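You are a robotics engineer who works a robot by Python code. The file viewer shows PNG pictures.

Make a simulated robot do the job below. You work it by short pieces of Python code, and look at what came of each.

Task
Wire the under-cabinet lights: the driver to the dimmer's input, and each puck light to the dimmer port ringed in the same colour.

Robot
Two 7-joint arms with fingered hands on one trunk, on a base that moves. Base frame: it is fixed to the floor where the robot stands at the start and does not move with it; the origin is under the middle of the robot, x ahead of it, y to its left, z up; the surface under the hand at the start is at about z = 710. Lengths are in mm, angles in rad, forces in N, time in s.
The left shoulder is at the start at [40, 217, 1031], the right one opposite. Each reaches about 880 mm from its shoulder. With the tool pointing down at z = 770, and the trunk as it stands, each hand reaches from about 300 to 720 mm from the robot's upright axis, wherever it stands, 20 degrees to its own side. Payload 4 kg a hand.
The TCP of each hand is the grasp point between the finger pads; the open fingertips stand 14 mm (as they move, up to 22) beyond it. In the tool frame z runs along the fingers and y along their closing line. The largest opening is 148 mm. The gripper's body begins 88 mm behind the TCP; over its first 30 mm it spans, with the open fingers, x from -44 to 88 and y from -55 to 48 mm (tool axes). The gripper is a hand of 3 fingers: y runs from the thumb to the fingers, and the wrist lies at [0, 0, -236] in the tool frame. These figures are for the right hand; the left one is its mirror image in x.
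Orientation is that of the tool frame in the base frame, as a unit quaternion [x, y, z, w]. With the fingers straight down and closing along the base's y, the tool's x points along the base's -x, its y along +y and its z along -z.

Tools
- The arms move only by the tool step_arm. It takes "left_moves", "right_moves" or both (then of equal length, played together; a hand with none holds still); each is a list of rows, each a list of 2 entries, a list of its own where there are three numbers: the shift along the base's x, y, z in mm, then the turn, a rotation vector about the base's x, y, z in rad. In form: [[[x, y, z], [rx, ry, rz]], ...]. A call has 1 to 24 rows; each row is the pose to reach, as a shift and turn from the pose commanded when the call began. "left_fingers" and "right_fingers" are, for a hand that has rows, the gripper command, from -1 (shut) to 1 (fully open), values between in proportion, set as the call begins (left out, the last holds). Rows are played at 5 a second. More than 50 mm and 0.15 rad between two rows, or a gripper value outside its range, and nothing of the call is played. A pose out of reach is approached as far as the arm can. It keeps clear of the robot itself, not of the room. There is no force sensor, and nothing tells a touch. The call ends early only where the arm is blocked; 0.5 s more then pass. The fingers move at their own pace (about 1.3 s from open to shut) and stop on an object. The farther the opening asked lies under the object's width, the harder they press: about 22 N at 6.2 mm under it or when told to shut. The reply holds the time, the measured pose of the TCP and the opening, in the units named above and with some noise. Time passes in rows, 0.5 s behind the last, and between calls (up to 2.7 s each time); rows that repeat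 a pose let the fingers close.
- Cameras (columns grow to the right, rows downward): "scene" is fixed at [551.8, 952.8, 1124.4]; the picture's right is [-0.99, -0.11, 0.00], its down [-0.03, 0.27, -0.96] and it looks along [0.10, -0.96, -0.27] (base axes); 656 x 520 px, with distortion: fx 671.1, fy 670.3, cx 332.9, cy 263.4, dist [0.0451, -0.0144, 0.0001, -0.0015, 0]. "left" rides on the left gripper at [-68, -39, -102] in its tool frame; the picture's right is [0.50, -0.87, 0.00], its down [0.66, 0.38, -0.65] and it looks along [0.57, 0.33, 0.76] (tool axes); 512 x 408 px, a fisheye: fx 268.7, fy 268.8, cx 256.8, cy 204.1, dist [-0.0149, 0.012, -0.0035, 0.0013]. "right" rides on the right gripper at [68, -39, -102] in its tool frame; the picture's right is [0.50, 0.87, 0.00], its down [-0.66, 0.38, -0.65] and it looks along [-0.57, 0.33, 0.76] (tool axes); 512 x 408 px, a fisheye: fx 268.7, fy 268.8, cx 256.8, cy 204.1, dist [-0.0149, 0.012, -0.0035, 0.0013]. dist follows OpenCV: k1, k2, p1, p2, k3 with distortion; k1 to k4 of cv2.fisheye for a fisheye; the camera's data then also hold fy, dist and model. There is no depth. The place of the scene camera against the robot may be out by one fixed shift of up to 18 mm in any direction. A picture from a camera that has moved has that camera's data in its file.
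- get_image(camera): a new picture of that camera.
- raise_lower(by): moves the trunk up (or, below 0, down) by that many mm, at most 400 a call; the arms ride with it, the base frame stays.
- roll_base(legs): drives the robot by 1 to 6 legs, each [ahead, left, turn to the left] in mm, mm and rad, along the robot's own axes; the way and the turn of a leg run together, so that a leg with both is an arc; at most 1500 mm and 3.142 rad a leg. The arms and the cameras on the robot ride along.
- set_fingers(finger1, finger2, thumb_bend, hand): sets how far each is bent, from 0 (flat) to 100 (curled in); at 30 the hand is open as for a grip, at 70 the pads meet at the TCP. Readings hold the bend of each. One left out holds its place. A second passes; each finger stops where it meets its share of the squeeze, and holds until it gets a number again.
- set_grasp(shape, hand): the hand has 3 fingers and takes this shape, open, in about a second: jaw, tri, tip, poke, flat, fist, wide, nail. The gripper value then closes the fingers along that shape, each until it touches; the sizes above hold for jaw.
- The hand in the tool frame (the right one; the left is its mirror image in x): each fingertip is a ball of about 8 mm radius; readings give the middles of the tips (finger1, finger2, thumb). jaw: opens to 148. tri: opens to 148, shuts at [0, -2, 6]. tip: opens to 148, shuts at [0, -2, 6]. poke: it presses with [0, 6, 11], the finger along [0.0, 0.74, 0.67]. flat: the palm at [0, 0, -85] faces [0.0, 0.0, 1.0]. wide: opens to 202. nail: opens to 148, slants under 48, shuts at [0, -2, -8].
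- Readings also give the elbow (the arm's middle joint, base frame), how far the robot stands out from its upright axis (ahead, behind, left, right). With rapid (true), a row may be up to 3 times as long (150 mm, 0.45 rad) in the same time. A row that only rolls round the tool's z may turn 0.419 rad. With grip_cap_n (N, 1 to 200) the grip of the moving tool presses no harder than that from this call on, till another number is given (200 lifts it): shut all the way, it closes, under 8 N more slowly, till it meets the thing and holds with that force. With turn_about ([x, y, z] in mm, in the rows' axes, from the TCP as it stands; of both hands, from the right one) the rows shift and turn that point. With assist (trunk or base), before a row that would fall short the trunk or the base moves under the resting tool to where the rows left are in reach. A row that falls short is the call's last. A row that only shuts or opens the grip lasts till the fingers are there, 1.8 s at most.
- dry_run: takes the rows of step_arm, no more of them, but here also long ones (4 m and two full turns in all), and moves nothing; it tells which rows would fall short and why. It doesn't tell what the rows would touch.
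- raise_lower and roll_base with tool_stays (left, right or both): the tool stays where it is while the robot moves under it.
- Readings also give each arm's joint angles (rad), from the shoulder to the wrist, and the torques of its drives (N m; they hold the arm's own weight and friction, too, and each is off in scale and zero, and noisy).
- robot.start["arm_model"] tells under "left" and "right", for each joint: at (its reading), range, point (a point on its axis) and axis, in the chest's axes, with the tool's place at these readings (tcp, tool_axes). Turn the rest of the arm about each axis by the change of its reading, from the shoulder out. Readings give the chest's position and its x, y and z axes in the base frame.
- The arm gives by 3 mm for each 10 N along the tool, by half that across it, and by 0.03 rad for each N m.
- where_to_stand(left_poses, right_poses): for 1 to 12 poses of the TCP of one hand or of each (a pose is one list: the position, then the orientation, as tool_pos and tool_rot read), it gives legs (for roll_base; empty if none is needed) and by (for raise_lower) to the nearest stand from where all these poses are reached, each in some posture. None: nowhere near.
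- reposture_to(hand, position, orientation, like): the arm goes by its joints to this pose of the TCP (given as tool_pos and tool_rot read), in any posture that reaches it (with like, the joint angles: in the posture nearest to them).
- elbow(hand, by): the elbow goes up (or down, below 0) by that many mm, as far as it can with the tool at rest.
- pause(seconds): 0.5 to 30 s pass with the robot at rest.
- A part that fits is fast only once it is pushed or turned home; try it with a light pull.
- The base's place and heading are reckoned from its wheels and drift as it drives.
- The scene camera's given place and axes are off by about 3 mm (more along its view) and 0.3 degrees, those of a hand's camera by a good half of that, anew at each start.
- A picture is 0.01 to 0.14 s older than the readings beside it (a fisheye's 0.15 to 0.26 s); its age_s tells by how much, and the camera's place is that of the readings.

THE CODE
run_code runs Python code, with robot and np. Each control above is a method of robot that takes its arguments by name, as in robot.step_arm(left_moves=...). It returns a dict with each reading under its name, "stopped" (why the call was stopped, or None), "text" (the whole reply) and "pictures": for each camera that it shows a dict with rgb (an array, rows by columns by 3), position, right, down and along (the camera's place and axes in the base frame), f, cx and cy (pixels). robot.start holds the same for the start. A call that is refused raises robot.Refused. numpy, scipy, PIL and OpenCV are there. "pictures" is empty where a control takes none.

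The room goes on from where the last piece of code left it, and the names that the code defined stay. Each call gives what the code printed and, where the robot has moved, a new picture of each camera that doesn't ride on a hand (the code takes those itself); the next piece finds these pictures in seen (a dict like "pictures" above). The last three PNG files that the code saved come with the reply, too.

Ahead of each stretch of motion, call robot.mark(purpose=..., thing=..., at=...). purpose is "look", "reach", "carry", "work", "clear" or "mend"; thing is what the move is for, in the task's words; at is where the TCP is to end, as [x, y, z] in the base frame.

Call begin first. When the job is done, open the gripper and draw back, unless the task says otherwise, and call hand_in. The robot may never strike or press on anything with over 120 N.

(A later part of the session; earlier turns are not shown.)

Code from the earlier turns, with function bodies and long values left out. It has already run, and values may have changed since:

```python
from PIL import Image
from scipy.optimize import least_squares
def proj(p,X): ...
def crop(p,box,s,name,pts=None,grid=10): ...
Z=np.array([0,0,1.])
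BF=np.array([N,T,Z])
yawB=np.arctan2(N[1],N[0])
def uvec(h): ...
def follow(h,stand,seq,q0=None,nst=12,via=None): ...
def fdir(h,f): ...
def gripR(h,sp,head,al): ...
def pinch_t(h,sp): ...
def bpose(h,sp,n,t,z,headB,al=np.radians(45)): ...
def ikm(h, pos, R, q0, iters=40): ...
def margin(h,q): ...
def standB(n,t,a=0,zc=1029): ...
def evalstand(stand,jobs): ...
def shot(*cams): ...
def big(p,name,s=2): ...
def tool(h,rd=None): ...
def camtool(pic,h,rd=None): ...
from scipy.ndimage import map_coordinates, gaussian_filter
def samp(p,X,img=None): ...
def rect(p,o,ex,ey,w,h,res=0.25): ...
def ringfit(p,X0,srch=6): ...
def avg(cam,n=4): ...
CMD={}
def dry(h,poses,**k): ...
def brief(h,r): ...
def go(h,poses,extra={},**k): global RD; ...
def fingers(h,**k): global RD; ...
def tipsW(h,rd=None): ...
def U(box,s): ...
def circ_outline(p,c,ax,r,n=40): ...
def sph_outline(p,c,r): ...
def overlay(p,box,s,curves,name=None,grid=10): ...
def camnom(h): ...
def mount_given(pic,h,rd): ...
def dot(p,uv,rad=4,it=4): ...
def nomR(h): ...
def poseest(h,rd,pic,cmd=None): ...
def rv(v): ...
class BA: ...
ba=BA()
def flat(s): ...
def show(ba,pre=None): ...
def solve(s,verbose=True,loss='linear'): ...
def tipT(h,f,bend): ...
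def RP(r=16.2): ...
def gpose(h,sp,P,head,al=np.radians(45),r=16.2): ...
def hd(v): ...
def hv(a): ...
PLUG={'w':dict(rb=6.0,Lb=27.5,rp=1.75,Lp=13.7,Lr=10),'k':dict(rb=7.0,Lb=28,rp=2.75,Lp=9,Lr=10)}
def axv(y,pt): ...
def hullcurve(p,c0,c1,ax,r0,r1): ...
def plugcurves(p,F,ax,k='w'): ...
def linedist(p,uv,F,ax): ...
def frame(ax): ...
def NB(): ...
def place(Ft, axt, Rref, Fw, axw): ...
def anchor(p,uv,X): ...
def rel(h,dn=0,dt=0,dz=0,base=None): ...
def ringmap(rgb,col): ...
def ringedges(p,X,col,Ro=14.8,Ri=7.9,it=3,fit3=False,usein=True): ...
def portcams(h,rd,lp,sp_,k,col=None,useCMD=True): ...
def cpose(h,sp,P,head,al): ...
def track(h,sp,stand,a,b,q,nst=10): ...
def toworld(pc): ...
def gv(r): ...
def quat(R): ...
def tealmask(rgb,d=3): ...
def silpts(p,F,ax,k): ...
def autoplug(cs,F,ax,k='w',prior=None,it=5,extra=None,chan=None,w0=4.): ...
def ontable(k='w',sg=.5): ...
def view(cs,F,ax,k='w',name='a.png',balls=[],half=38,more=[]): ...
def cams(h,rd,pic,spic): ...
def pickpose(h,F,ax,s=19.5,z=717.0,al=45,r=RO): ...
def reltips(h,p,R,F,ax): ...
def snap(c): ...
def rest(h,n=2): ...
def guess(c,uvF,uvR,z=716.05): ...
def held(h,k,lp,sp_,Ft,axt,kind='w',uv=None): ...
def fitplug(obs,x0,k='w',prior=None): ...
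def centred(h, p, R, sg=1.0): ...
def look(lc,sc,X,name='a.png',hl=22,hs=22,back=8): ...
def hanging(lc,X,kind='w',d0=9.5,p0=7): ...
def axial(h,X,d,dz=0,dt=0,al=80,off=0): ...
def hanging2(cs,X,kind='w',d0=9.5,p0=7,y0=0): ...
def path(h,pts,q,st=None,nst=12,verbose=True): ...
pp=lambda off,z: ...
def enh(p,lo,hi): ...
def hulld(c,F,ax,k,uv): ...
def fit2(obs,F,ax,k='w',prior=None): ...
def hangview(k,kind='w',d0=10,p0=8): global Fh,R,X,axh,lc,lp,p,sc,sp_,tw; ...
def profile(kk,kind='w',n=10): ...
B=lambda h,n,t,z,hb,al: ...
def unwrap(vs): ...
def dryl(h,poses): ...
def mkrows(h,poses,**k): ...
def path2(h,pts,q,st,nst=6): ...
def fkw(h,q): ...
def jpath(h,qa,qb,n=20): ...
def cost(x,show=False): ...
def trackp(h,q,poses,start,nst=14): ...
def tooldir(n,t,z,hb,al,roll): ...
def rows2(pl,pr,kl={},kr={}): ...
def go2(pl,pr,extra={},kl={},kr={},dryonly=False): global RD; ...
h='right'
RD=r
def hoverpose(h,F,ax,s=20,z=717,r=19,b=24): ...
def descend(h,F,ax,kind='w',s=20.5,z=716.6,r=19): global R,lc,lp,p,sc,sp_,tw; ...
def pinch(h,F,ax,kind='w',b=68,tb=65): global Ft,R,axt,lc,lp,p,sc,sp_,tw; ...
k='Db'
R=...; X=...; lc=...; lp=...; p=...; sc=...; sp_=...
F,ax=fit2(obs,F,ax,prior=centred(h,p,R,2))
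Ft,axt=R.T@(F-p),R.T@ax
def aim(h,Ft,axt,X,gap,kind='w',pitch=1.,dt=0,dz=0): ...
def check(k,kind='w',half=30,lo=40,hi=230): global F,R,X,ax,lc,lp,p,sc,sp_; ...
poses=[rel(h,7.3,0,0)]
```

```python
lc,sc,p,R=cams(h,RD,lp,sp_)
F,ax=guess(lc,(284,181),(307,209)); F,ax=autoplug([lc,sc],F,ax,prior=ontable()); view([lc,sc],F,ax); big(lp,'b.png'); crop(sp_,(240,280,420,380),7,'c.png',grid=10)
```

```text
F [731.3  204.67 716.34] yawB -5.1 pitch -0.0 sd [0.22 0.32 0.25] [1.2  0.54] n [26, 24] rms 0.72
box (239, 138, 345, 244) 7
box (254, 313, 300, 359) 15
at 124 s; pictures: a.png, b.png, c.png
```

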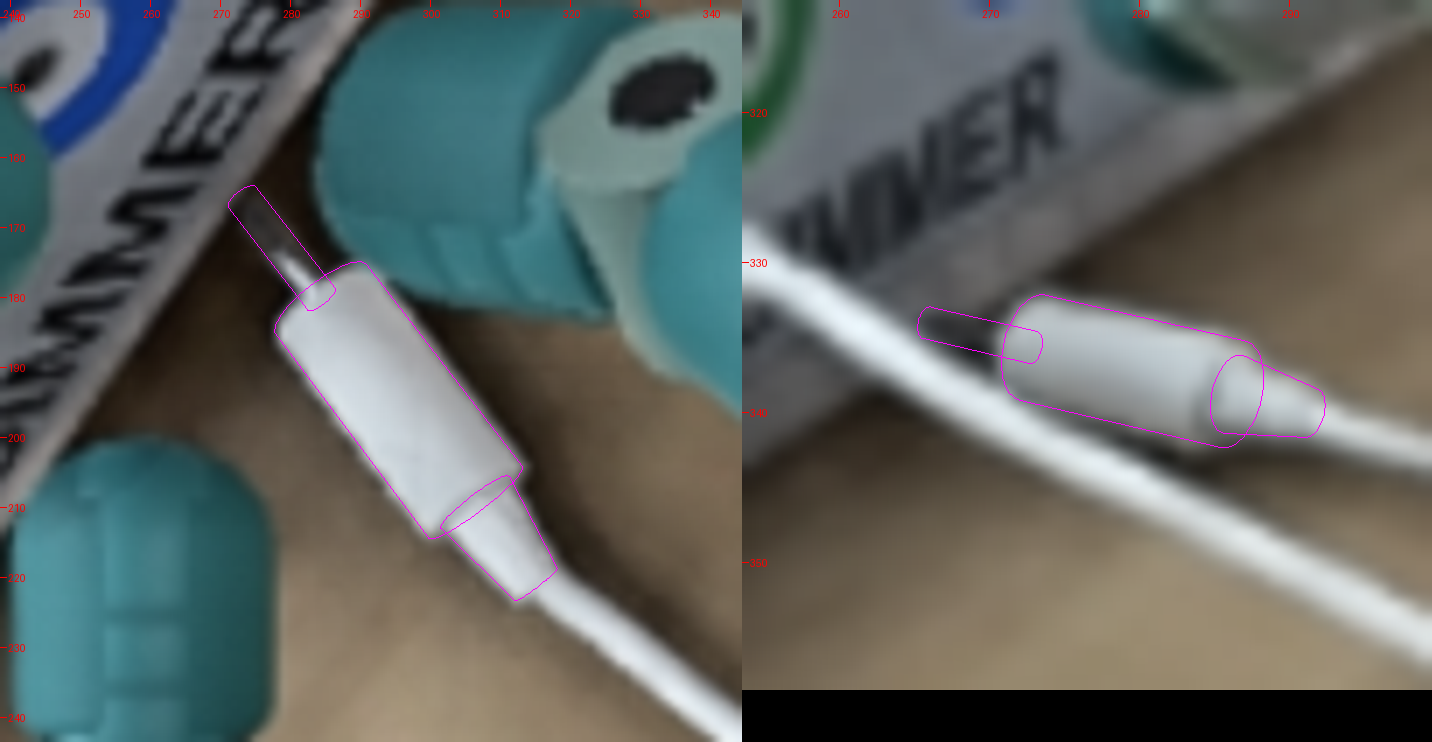

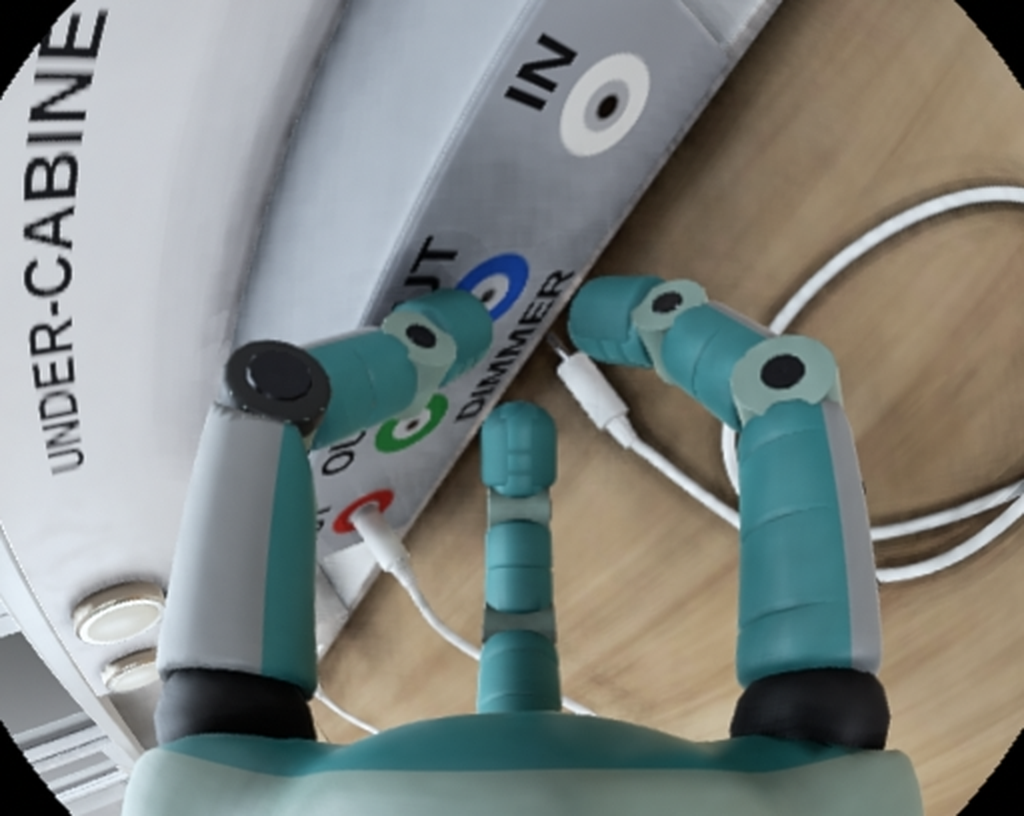

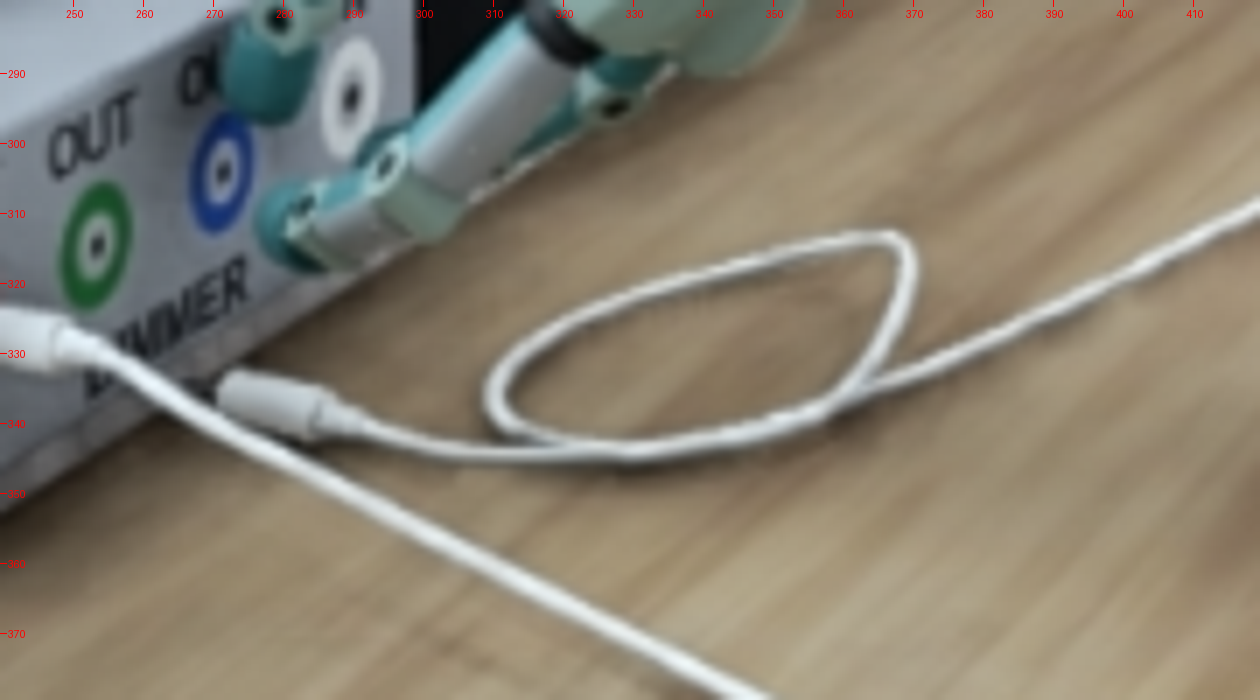

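```python
pk=pickpose(h,F,ax,s=21.5,z=715.0,al=47,r=19)
poses=[rel(h,-9,5,-6),(pk[0]+Z*14-ax*4,pk[1]),pk]
robot.mark(purpose='mend',thing="dropped plug of the blue puck light's lead",at=pk[0].round().tolist())
r=go(h,poses,vmax=[10,16,7],extra=dict(right_fingers=gv(19),grip_cap_n=24))
lp,sp_=rest(h); lc,sc,p,R=cams(h,RD,lp,sp_)
F,ax=autoplug([lc],F,ax,prior=ontable(sg=.3)); tw=reltips(h,p,R,F,ax); view([lc,sc],F,ax,balls=tw)
```

```text
right stopped None pos [740.1 -40.2 727.5] err(n,t,z) [-0.28  0.61  1.46] roterr [0.12 0.46 1.05] q [1.319, -0.197, -1.642, 0.948, 0.967, -1.457, -1.246] bend [65.0, 65.0, 65.0]
F [730.61 203.75 716.01] yawB -7.4 pitch -0.0 sd [0.25 0.25 0.29] [1.21 0.57] n [20] rms 0.66
tips rel [[-19.7, -15.4, 1.1], [-20.5, 16.5, 0.9], [-1.9, 1.4, 21.2]]
box (191, 99, 333, 241) 5
box (255, 314, 301, 360) 15
at 126 s; pictures: scene, a.png
```

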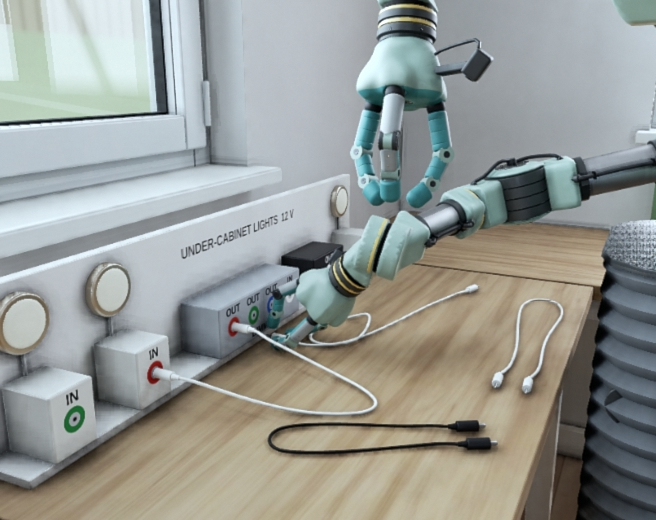

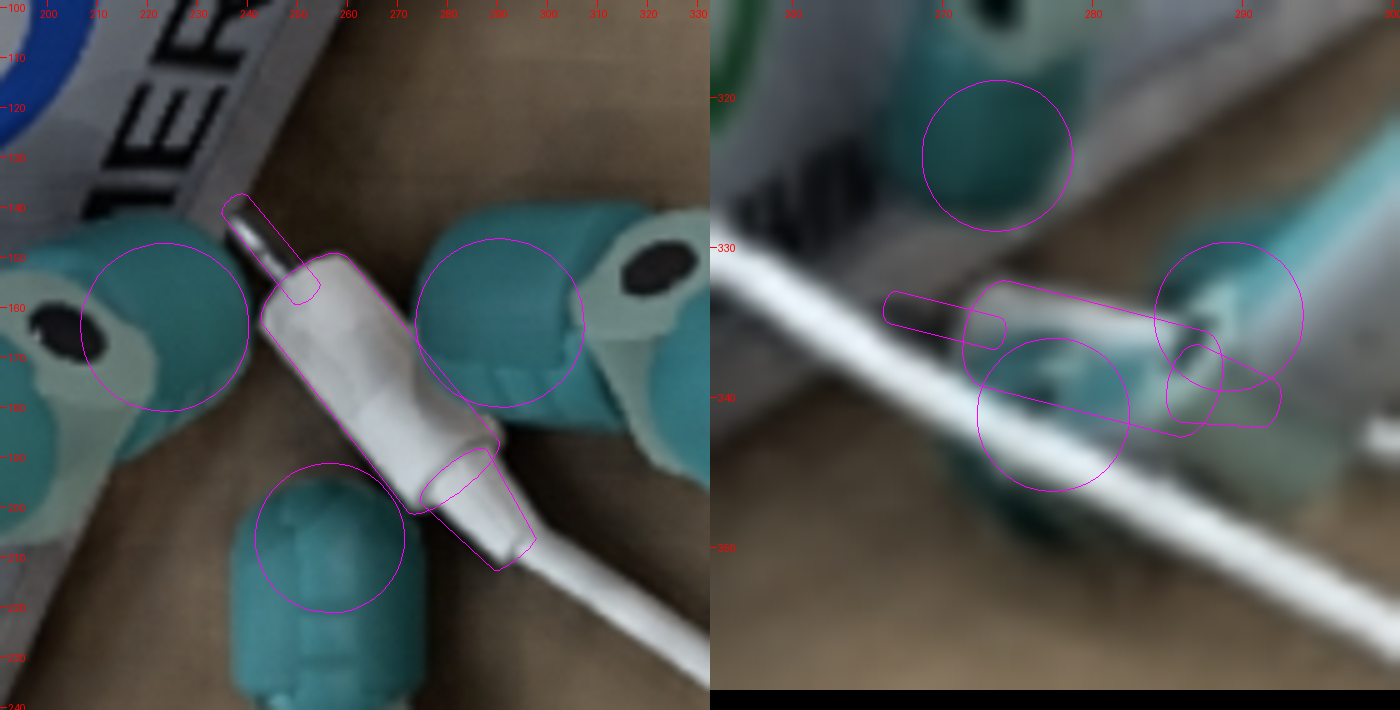

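```python
fingers(h,finger1=68.3,finger2=68.3,thumb_bend=67)
lpa,spa=rest(h); crop(enh(lpa,30,220),(210,120,310,220),7,'b.png')
r=go(h,[rel(h,-5,-1,11)],vmax=7)
lp,sp_=rest(h); lp=avg(h,3); sp_=avg('scene',6); lc,sc,p,R=cams(h,RD,lp,sp_); print(RD[h+'_fingertips'])
F0=p+R@np.array([0,-5,23.5]); a0=R@np.array([0,-.69,.72])
F,ax=autoplug([lc,sc],F0,a0,prior=lambda x:np.r_[(x[:3]-F0)/2.5,(x[3]-hd(a0))/.15,(x[4]-np.arcsin(a0[2]))/.1,centred(h,p,R,.7)(x)]); tw=reltips(h,p,R,F,ax); view([lc,sc],F,ax); crop(enh(lp,30,220),(210,120,310,220),7,'c.png'); print(R.T@(F-p),R.T@ax)
```

```text
[67.0, 66.0, 67.0] [[11.3, 9.2, 6.4], [-11.0, 8.8, 6.0], [0.0, -13.1, 5.9]] None
right stopped None pos [736.  -40.2 735.7] err(n,t,z) [ 0.85  0.27 -1.34] roterr [-0.37 -0.17  2.05] q [1.332, -0.176, -1.63, 1.005, 0.988, -1.506, -1.218] bend [70.0, 70.0, 67.0]
[[7.3, 3.1, 5.9], [-7.9, 2.8, 4.7], [-0.1, -14.1, 6.3]]
F [726.73 201.6  722.95] yawB -8.6 pitch 1.5 sd [0.73 0.58 1.19] [3.   3.89] n [7, 4] rms 0.82
tips rel [[-17.1, -6.2, 8.1], [-18.6, 9.0, 9.1], [-5.2, 2.0, 20.1]]
box (195, 98, 335, 238) 5
box (258, 310, 304, 356) 15
[ 2.21 -3.33 23.98] [ 0.06 -0.7   0.71]
at 131 s; pictures: scene, b.png, a.png, c.png
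```

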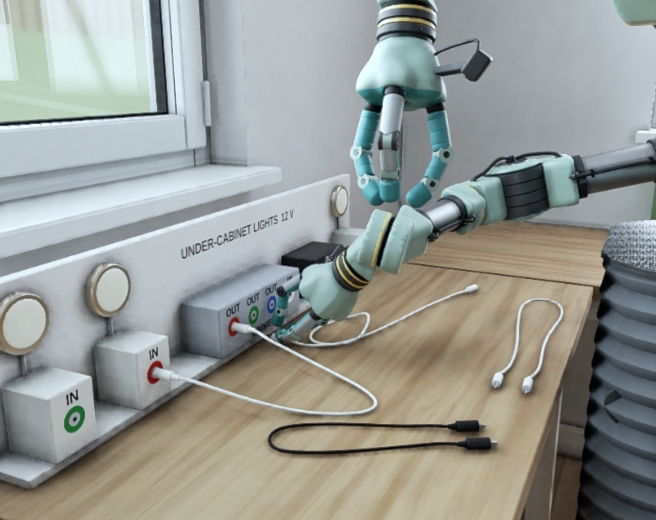

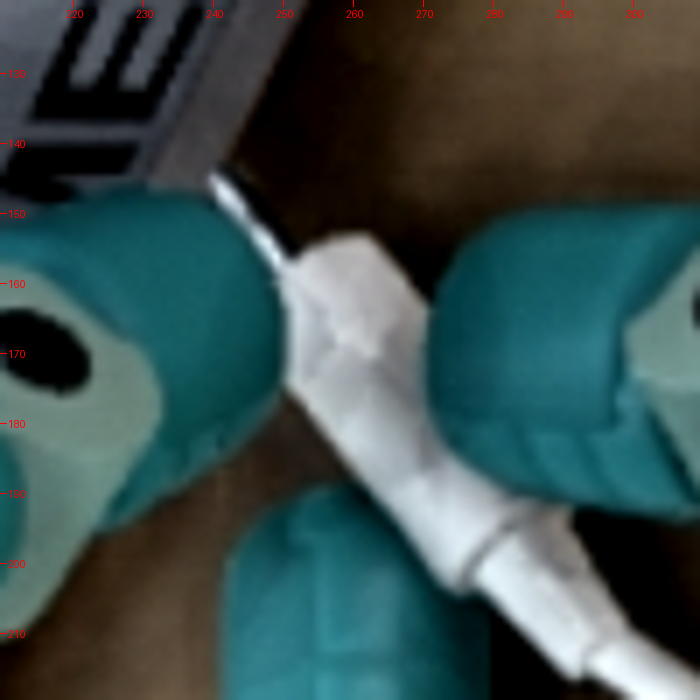

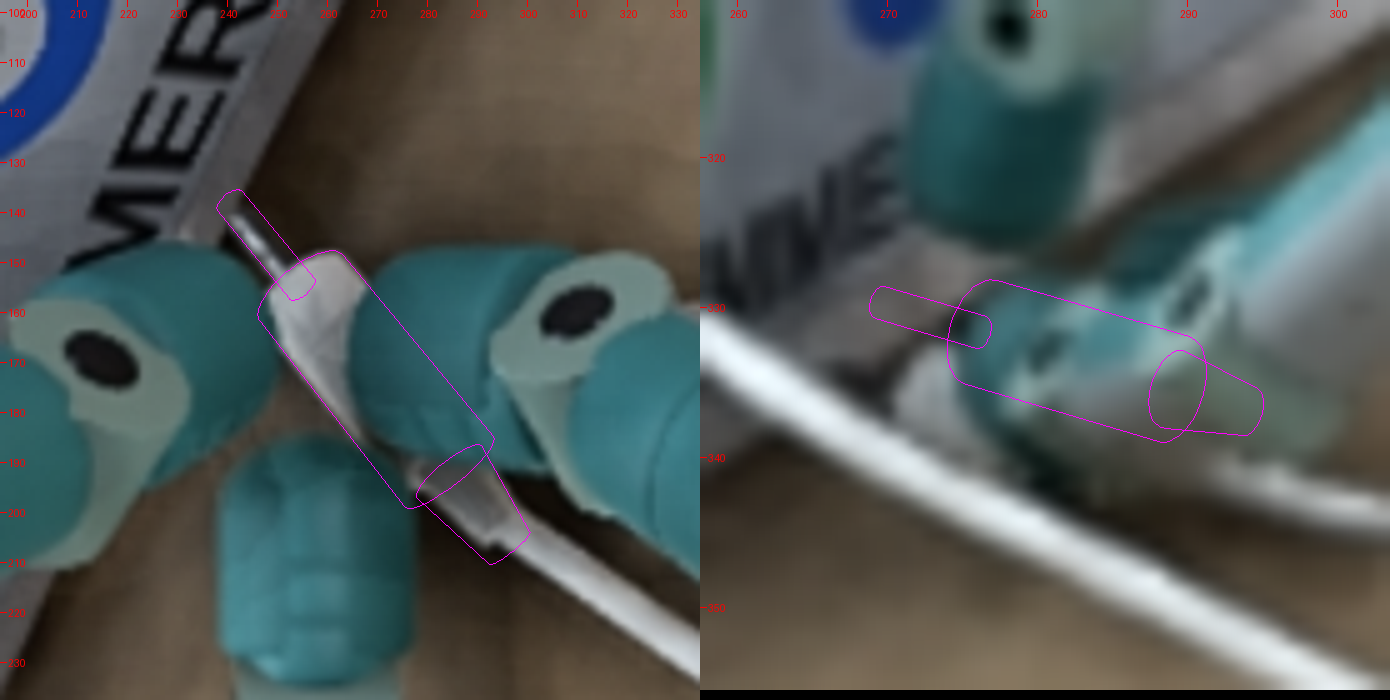

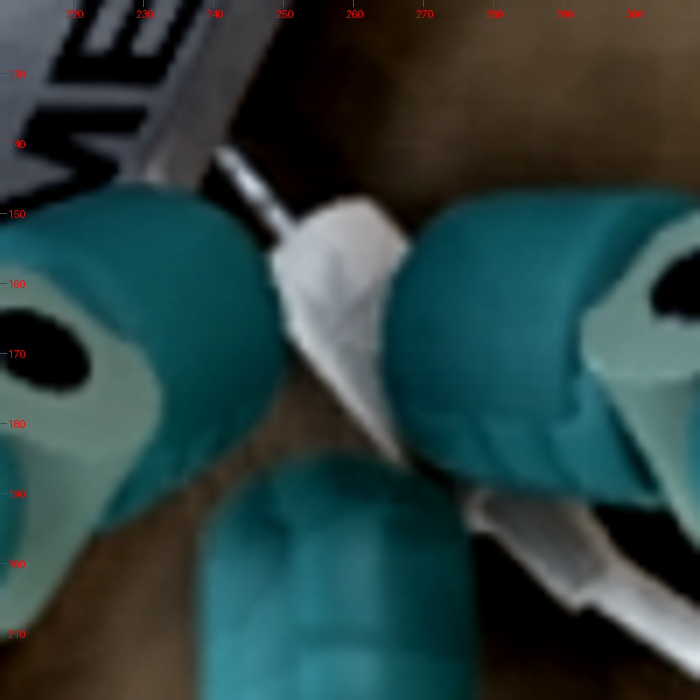

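```python
F,ax=autoplug([lc],BF.T@np.array([730.6,203.7,716]),hv(yawB-.12),prior=ontable(sg=.3)); 
u=U((210,120),7)
obs=[(lc,'sil',u(*q),.5) for q in [(290,325),(350,410),(400,462),(395,222),(355,198),(300,222),(273,265)]]+[(lc,'e',u(598,583),1),(lc,'axis',u(235,160),.7),(lc,'axis',u(285,215),.7)]
F,ax=fit2(obs,F,ax,prior=ontable(sg=.3)); tw=reltips(h,p,R,F,ax); view([lc,sc],F,ax)
```

```text
F [731.26 204.94 716.06] yawB -10.3 pitch 0.0 sd [0.35 0.52 0.3 ] [2.58 0.57] n [8] rms 0.34
F [730.92 205.14 716.1 ] yawB -6.4 pitch -0.0 sd [0.31 0.18 0.29] [0.8  0.57] res [-0.1  0.1  1.   0.5 -0.3  1.8  0.1  1.7  0.5  0.9 -1.4  0.2 -0.1]
tips rel [[-21.3, -9.5, 14.5], [-22.3, 5.7, 15.5], [-9.4, -1.8, 26.8]]
box (199, 101, 331, 233) 5
box (254, 314, 300, 360) 15
at 131 s; pictures: a.png
```

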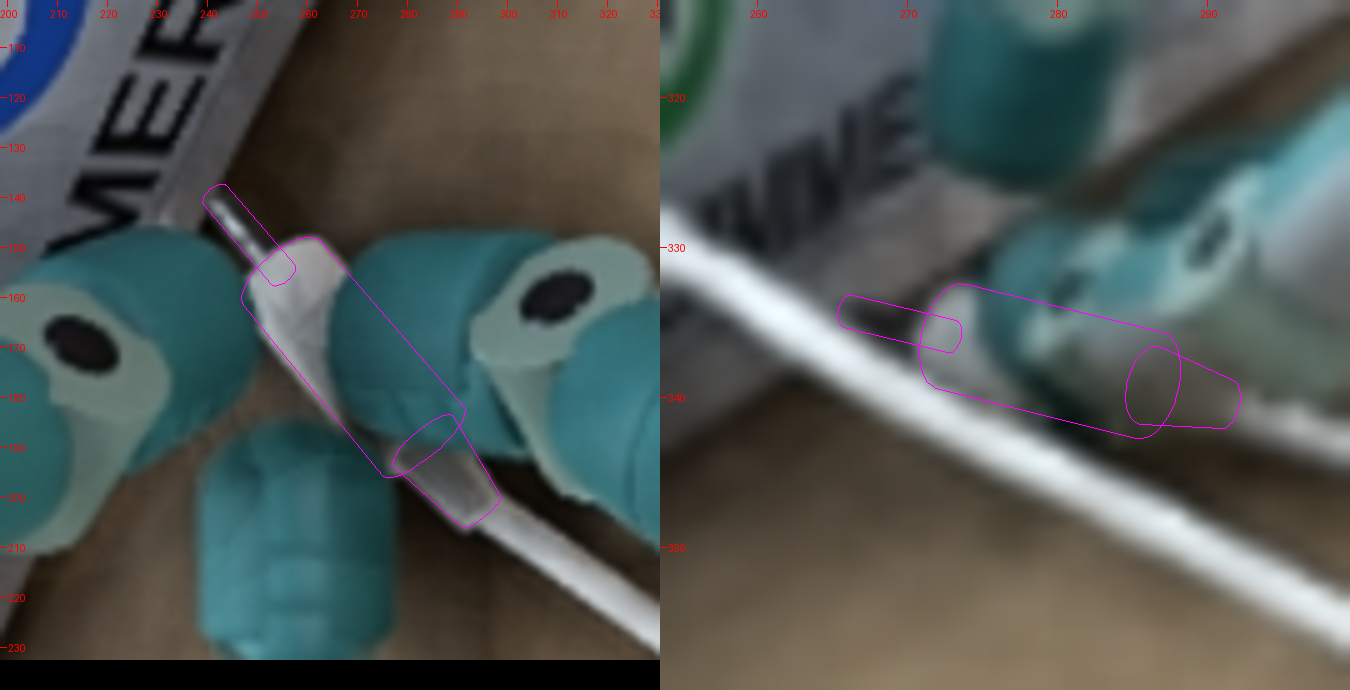

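```python
pk=pickpose(h,F,ax,s=21.5,z=716.0,al=46,r=19); p0,R0=CMD[h]
r=go(h,[(p0*.7+pk[0]*.3+Z*2,R0),pk],vmax=[2,6],extra=dict(right_fingers=gv(19),grip_cap_n=14))
lp,sp_=rest(h); lc,sc,p,R=cams(h,RD,lp,sp_)
F,ax=autoplug([lc],F,ax,prior=ontable(sg=.3)); tw=reltips(h,p,R,F,ax); view([lc,sc],F,ax,balls=tw,name='c.png')
if abs((frame(ax).T@((tw[0]+tw[1])/2-F))[1])<2.5:
    fingers(h,finger1=68,finger2=68,thumb_bend=66)
    lpa,spa=rest(h); crop(enh(lpa,30,220),(210,120,310,220),7,'b.png')
```

```text
right stopped None pos [741.2 -38.3 728.3] err(n,t,z) [0.28 1.9  1.3 ] roterr [ 1.97 -4.71 -0.16] q [1.319, -0.216, -1.63, 0.913, 0.986, -1.471, -1.25] bend [65.0, 65.0, 64.0]
F [731.35 204.92 716.01] yawB -8.8 pitch -0.0 sd [0.26 0.23 0.29] [1.04 0.57] n [22] rms 0.7
tips rel [[-20.0, -14.5, 1.8], [-21.2, 16.2, 2.0], [-2.6, 0.9, 22.1]]
box (192, 100, 332, 240) 5
box (254, 314, 300, 360) 15
[67.0, 67.0, 66.0] [[10.7, 6.2, 7.3], [-10.5, 5.9, 8.1], [0.7, -15.8, 5.7]] None
at 134 s; pictures: scene, c.png, b.png
```

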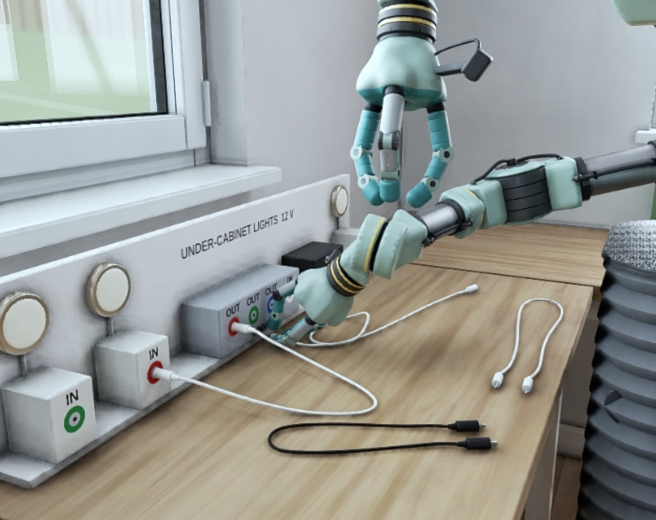

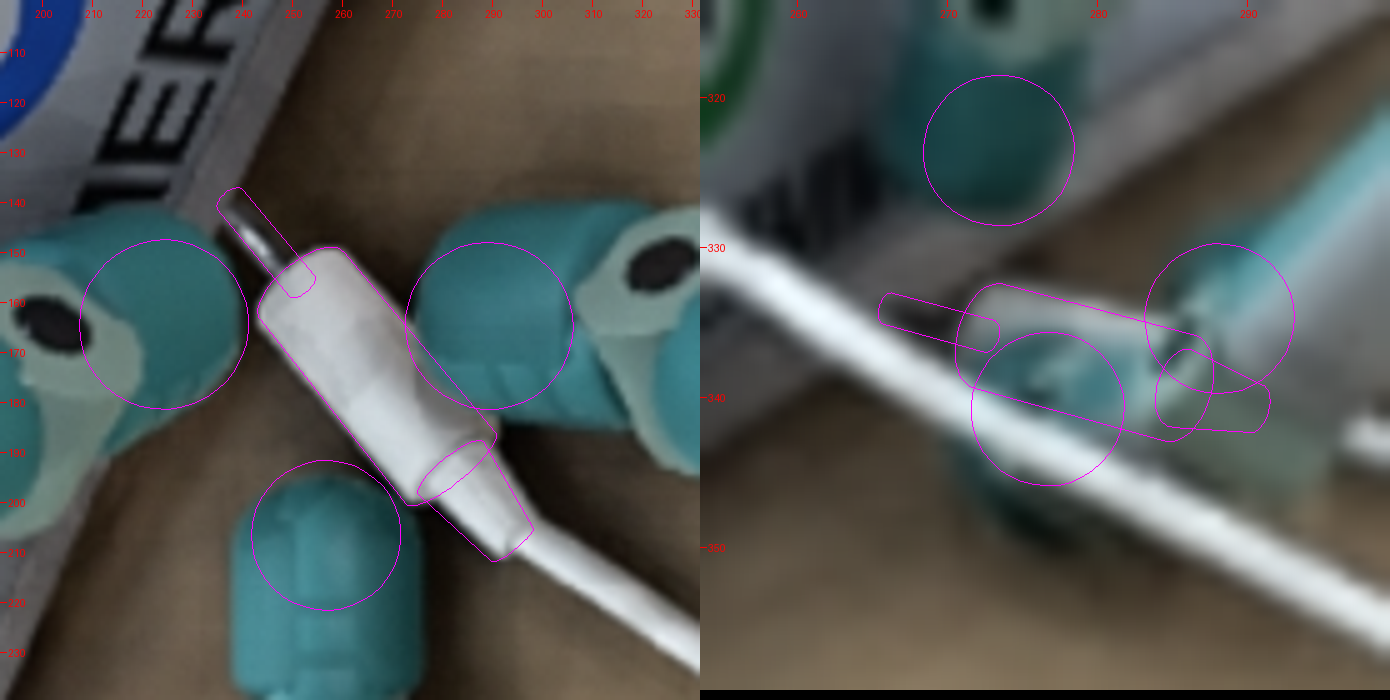

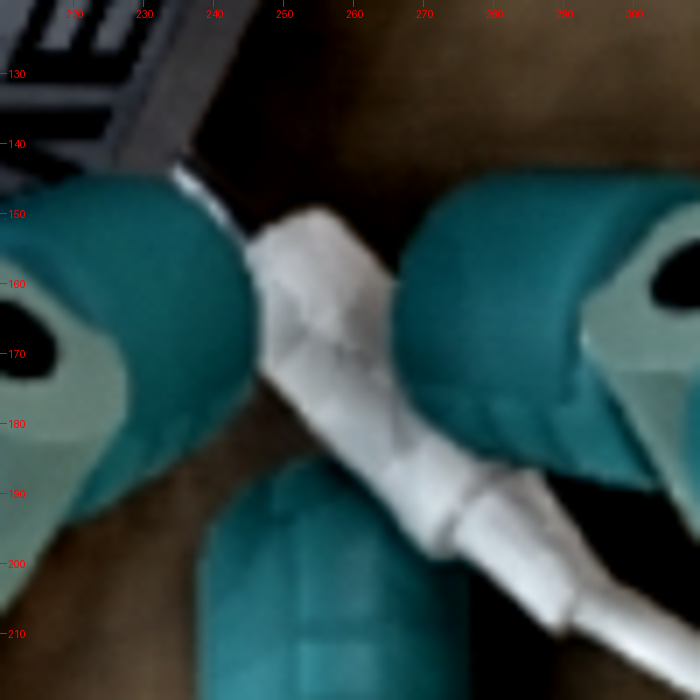

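```python
X=ba.point(k); Ft=np.array([-.5,-3.5,24.5]); axt=np.array([0,-.69,.723])
pre=aim(h,Ft,axt,X,8,pitch=0)
robot.mark(purpose='carry',thing="plug to the dimmer's blue port",at=pre[0].round().tolist())
r=go(h,[rel(h,-4,0,5),rel(h,-10,-6,22),pre],vmax=[4,12,14])
check(k,half=36)
```

```text
right stopped None pos [724.1 -57.7 775.7] err(n,t,z) [-0.    0.85 -0.6 ] roterr [-6.21  1.1  -1.98] q [1.415, -0.047, -1.613, 1.223, 1.087, -1.552, -1.257] bend [67.0, 66.0, 66.0]
ring [227.98 131.19] [14.47  7.58] 114 0.08
cam shift [-0.92  0.32 -0.54]
tip-port [-9.26  0.66 -0.9 ]
box (198, 105, 328, 235) 5
box (267, 285, 311, 329) 16
b boxes [206 110] 12 [259 287] 20
at 136 s; pictures: scene, a.png, b.png
```

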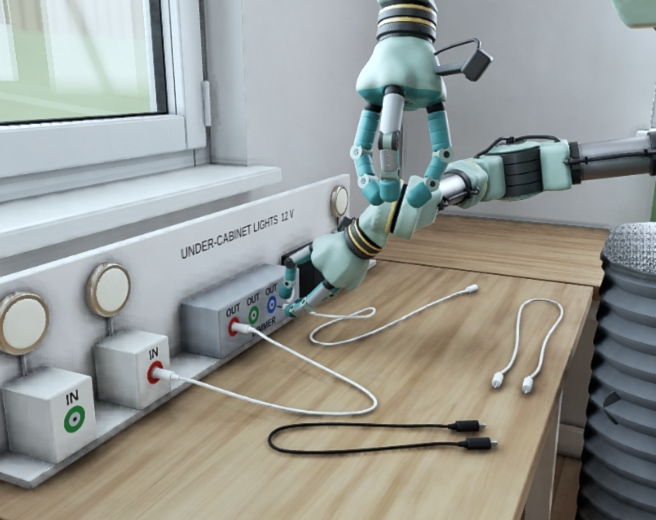

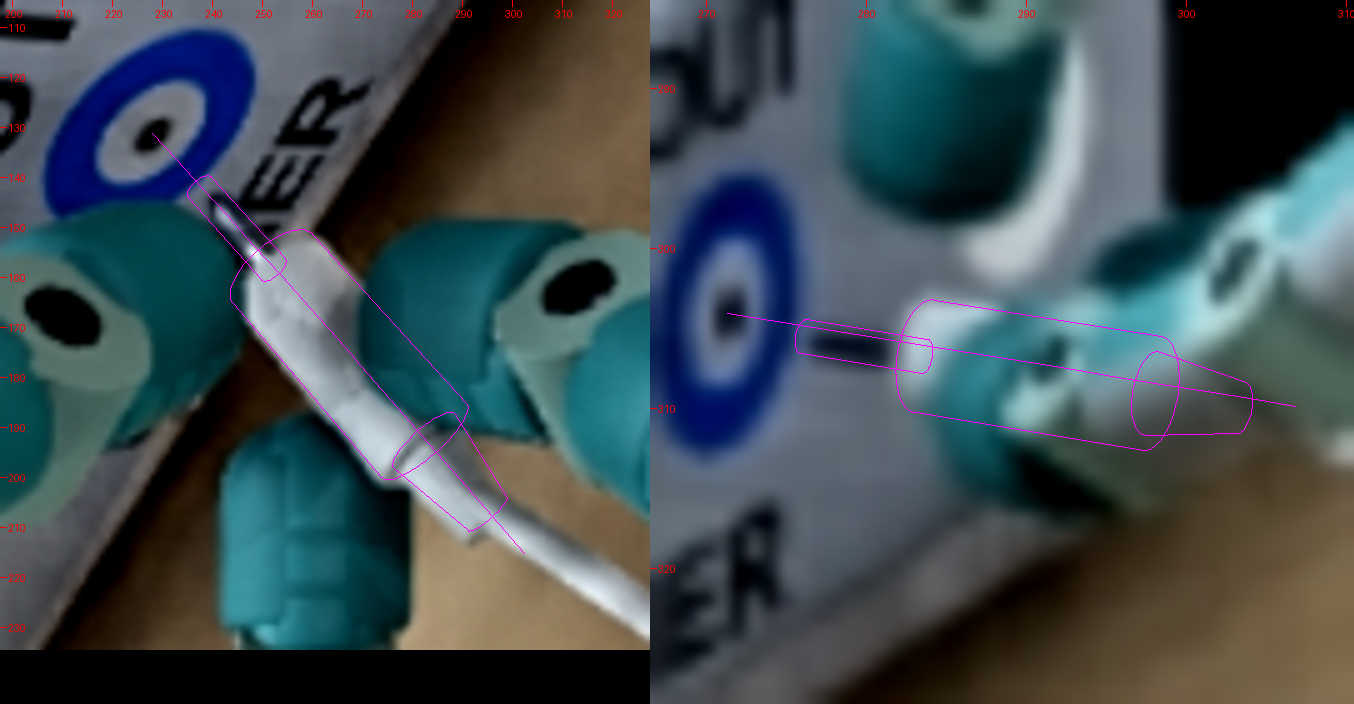

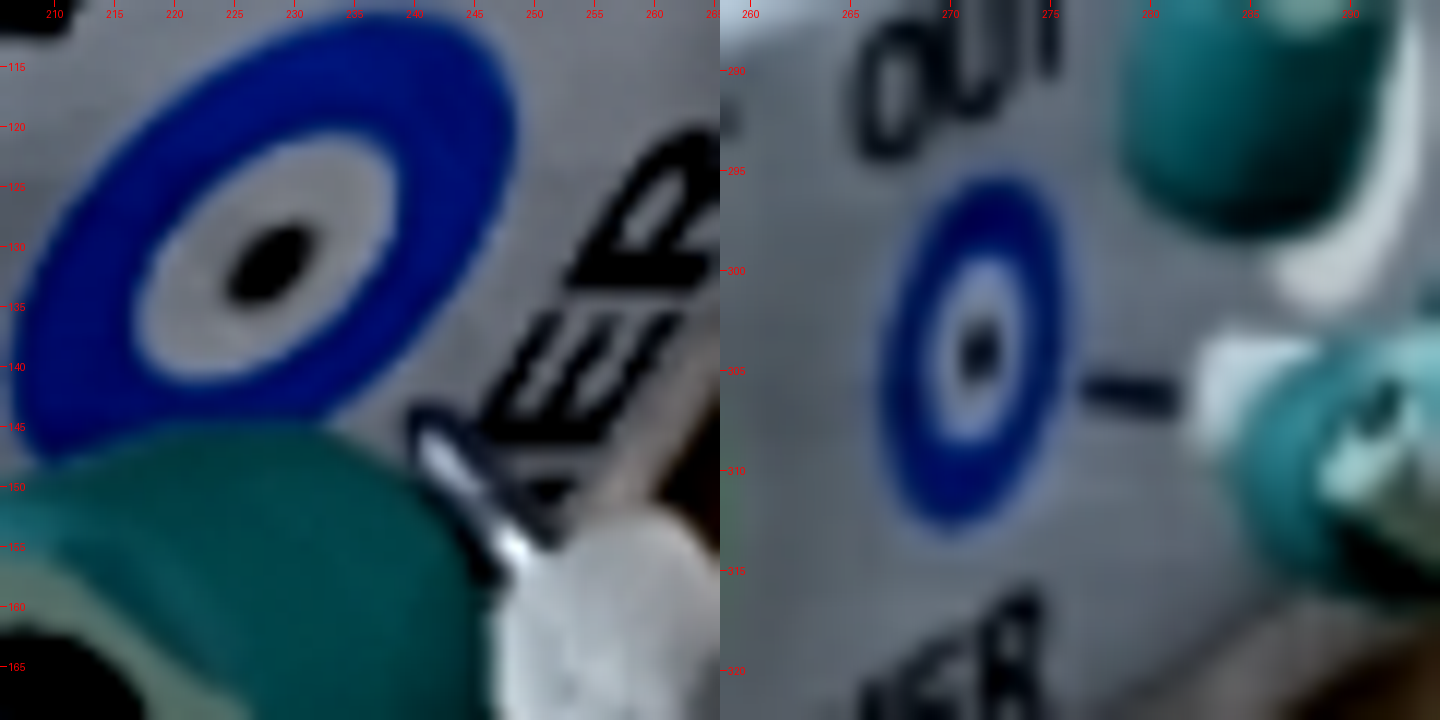

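```python
ua=U((198,105),5); u=U((206,110),12); v=U((259,287),20)
obs=[(lc,'sil',ua(*q),.5) for q in [(290,370),(330,425),(355,280),(385,487)]]+[(lc,'e',ua(490,528),.8)]+[(lc,'sil',u(*q),.4) for q in [(640,505),(570,530),(495,620),(715,550)]]+[(lc,'axis',u(432,430),.5),(lc,'axis',u(520,535),.5),(lc,'tip',u(418,408),1)]
obs+=[(sc,'axis',v(380,383),.4),(sc,'axis',v(450,392),.4),(sc,'sil',v(468,390),.3),(sc,'sil',v(510,335),.3),(sc,'sil',v(492,464),.3),(sc,'tip',v(350,380),.6)]
F,ax=fit2(obs,F,ax,prior=centred(h,p,R,2)); print('tip-port',BF@(F+ax*14-X)); tw=reltips(h,p,R,F,ax); Ft,axt=R.T@(F-p),R.T@ax; print(Ft,axt)
view([enh(lc,30,220),enh(sc,30,220)],F,ax,half=36,more=[[X-NB()*s_ for s_ in range(0,70,5)]]); big(lp,'b.png')
```

```text
F [720.18 185.36 761.  ] yawB -1.5 pitch -0.3 sd [0.24 0.13 0.25] [0.9 1.3] res [-0.1 -0.3  0.4  0.5 -0.8 -0.8 -0.1 -0.4  1.7  0.2 -0.   1.3 -0.1 -0.3
  0.2  0.6 -1.8  1.8  2.5  1.  -0.7 -0.1 -0.2]
tip-port [-10.34   0.02  -1.  ]
tips rel [[-19.8, -11.6, 3.0], [-19.6, 11.1, 3.4], [-4.1, -1.0, 21.9]]
[-0.25 -2.72 23.74] [ 0.03 -0.69  0.73]
box (198, 106, 330, 238) 5
box (267, 285, 311, 329) 16
at 136 s; pictures: a.png, b.png
```

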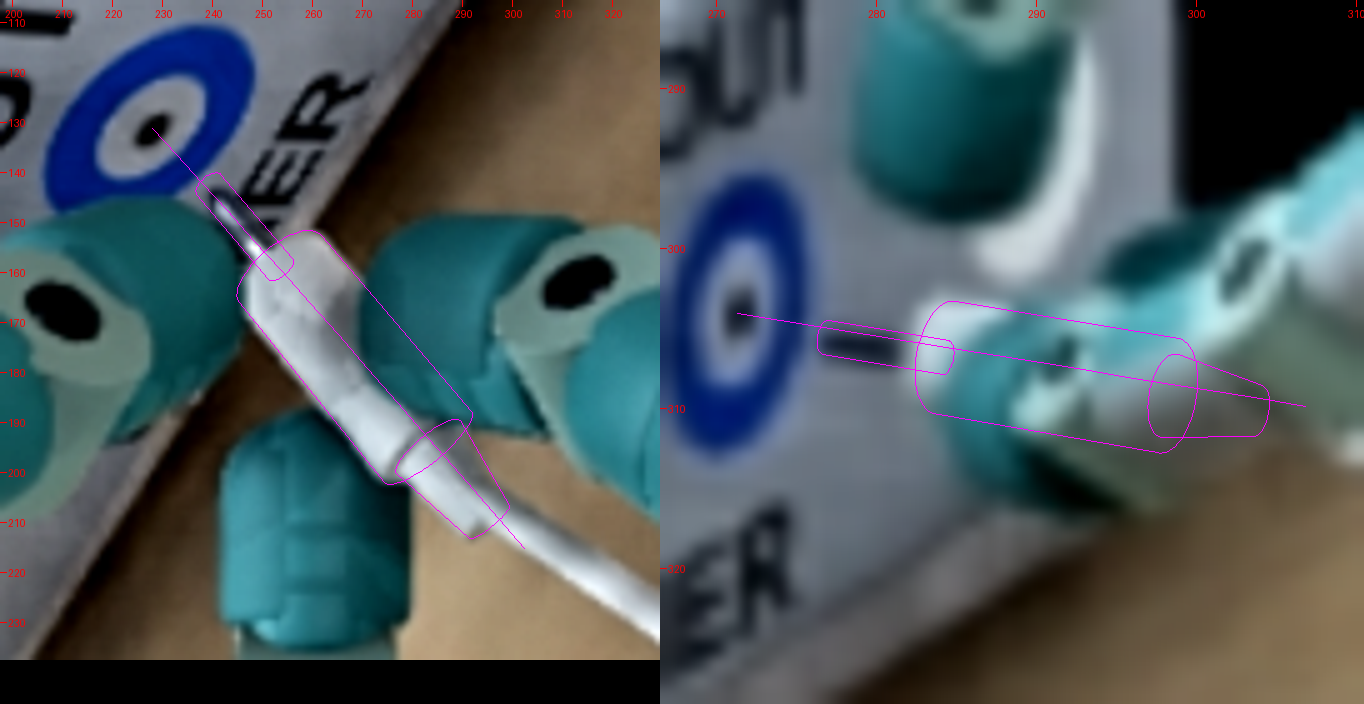

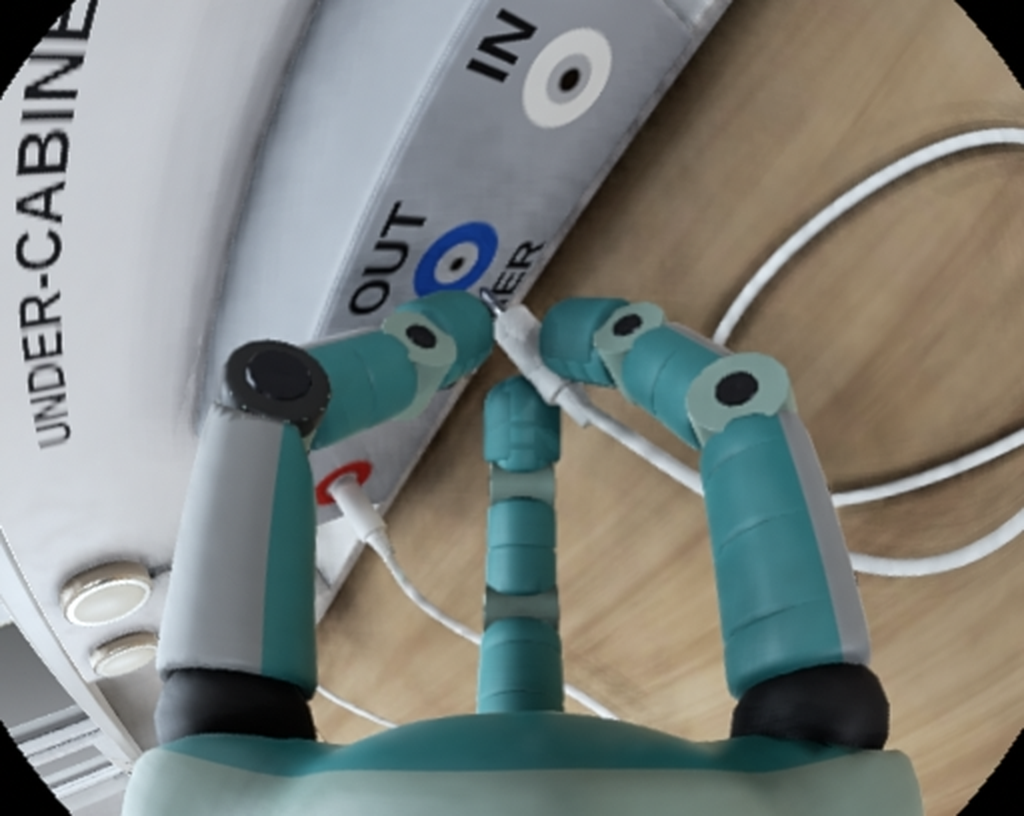

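```python
r=go(h,[rel(h,8.6,-.1,.9)],vmax=7); check(k); lpA=lp
```

```text
right stopped None pos [732.9 -60.1 776.3] err(n,t,z) [ 0.5   1.57 -0.9 ] roterr [-4.05  2.79 -4.09] q [1.417, -0.059, -1.609, 1.175, 1.082, -1.517, -1.297] bend [67.0, 66.0, 66.0]
ring [238.61 143.93] [14.52  7.65] 77 0.18
cam shift [ 0.25 -0.78 -0.29]
tip-port [-0.08 -1.2   0.34]
box (209, 117, 319, 227) 6
box (266, 287, 302, 323) 19
b boxes [217 123] 12 [259 287] 20
at 137 s; pictures: scene, a.png, b.png
```

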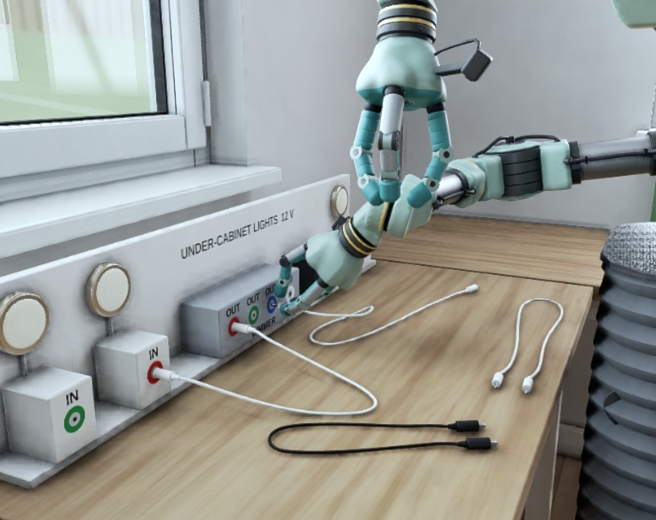

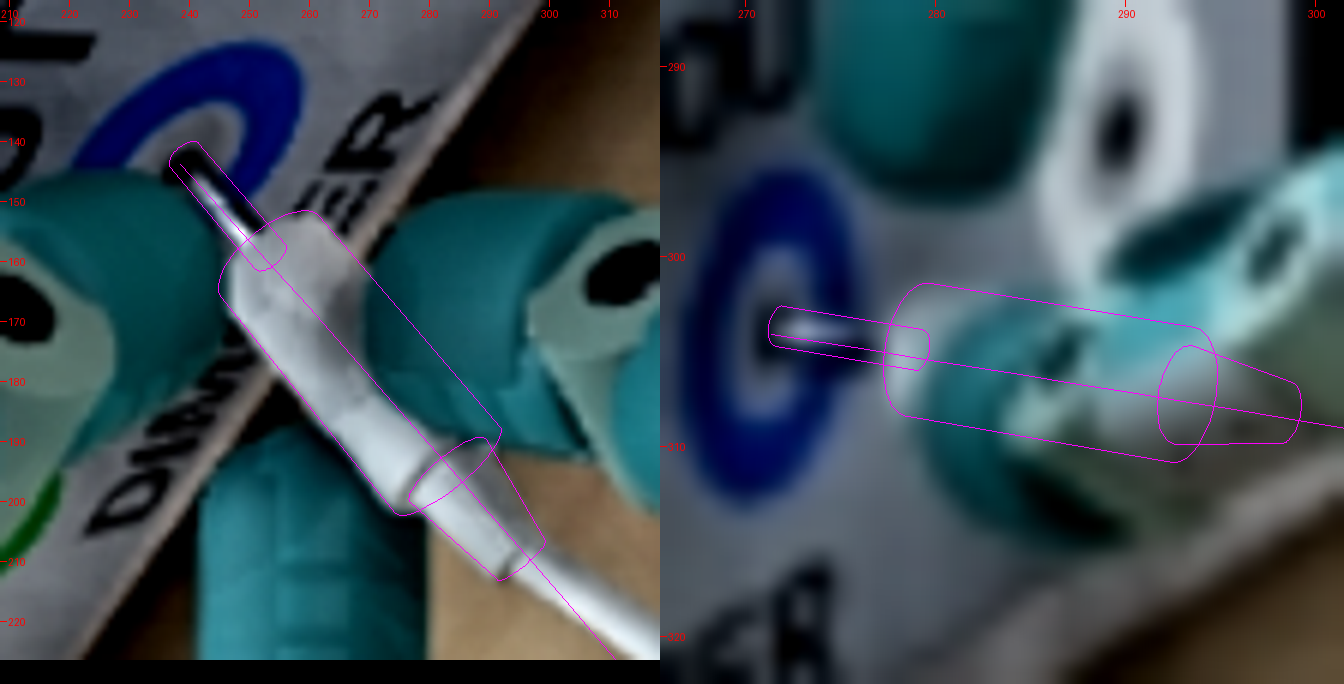

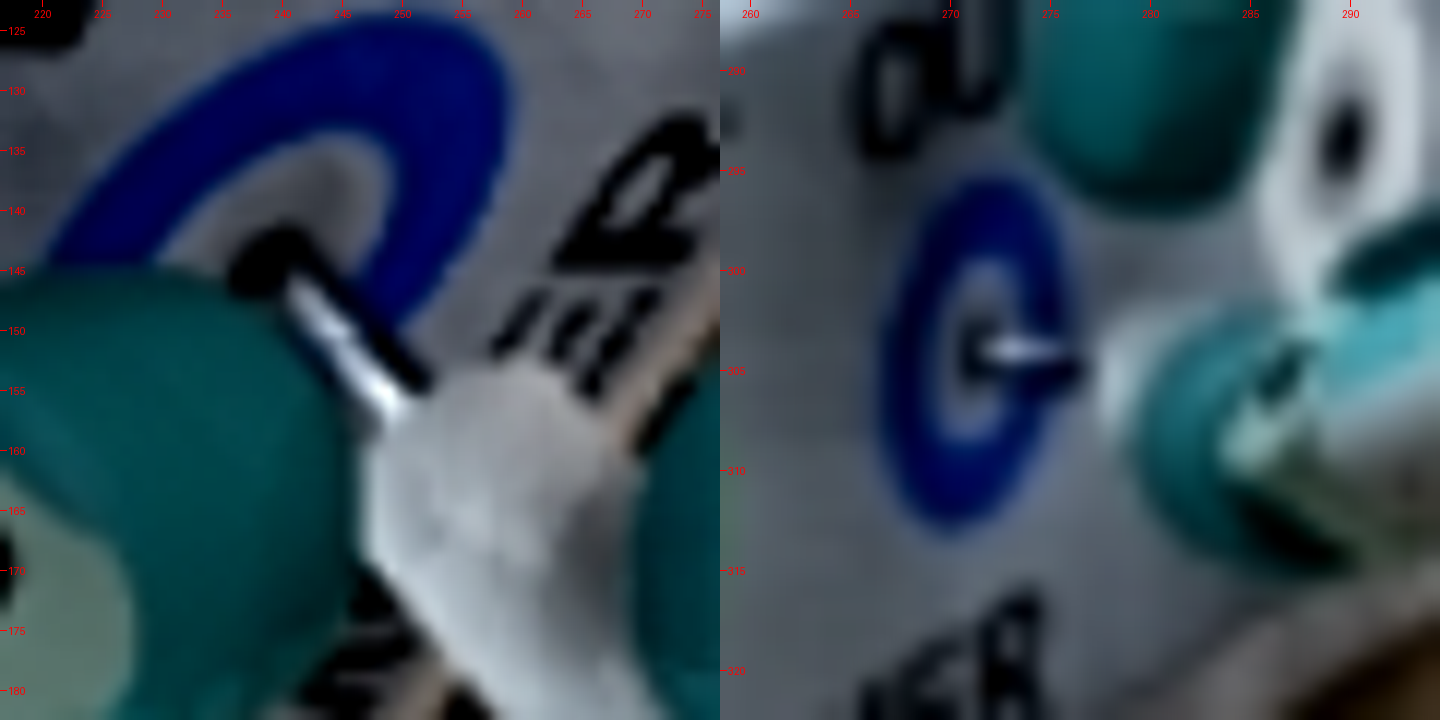

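```python
def slip(a,b,box=(243,150,300,214)):
    # shift of the plug in the hand picture between two pictures (px), front and rear part
    out=[]
    for bx in box if isinstance(box,list) else [box]:
        x0,y0,x1,y1=bx; A=a['rgb'].astype(float).mean(2); Bm=b['rgb'].astype(float).mean(2)
        yy,xx=np.mgrid[y0:y1,x0:x1]; Ta=A[y0:y1,x0:x1]
        def f(d):
            Tb=map_coordinates(Bm,[yy+d[1],xx+d[0]],order=1); return ((Tb-Tb.mean())/Tb.std()-(Ta-Ta.mean())/Ta.std()).ravel()
        out.append(least_squares(f,[.1,.1],diff_step=None,loss='soft_l1',f_scale=.3).x.round(2))
    return out
poses=[rel(h,.8,.8,-.2),rel(h,4.3,.8,-.3)]
robot.mark(purpose='work',thing="plug into the dimmer's blue port",at=poses[-1][0].round().tolist())
r=go(h,poses,vmax=[1.2,1.8]); check(k); print(slip(lpA,lp,[(274,190,300,216)]),RD[h+'_fingertips'])
```

```text
right stopped None pos [735.8 -59.8 777.1] err(n,t,z) [-1.16  2.    0.2 ] roterr [-4.05  2.79 -4.09] q [1.417, -0.068, -1.607, 1.15, 1.08, -1.501, -1.314] bend [67.0, 66.0, 66.0]
ring [243.73 145.28] [14.53  7.61] 79 0.24
cam shift [ 0.13 -0.51 -0.21]
tip-port [3.37 0.68 0.35]
box (209, 117, 319, 227) 6
box (263, 287, 299, 323) 19
b boxes [222 125] 12 [259 287] 20
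[array([0.62, 0.81])] [[10.8, 9.0, 7.1], [-12.1, 8.1, 8.2], [0.7, -15.8, 5.7]]
at 138 s; pictures: scene, a.png, b.png
```

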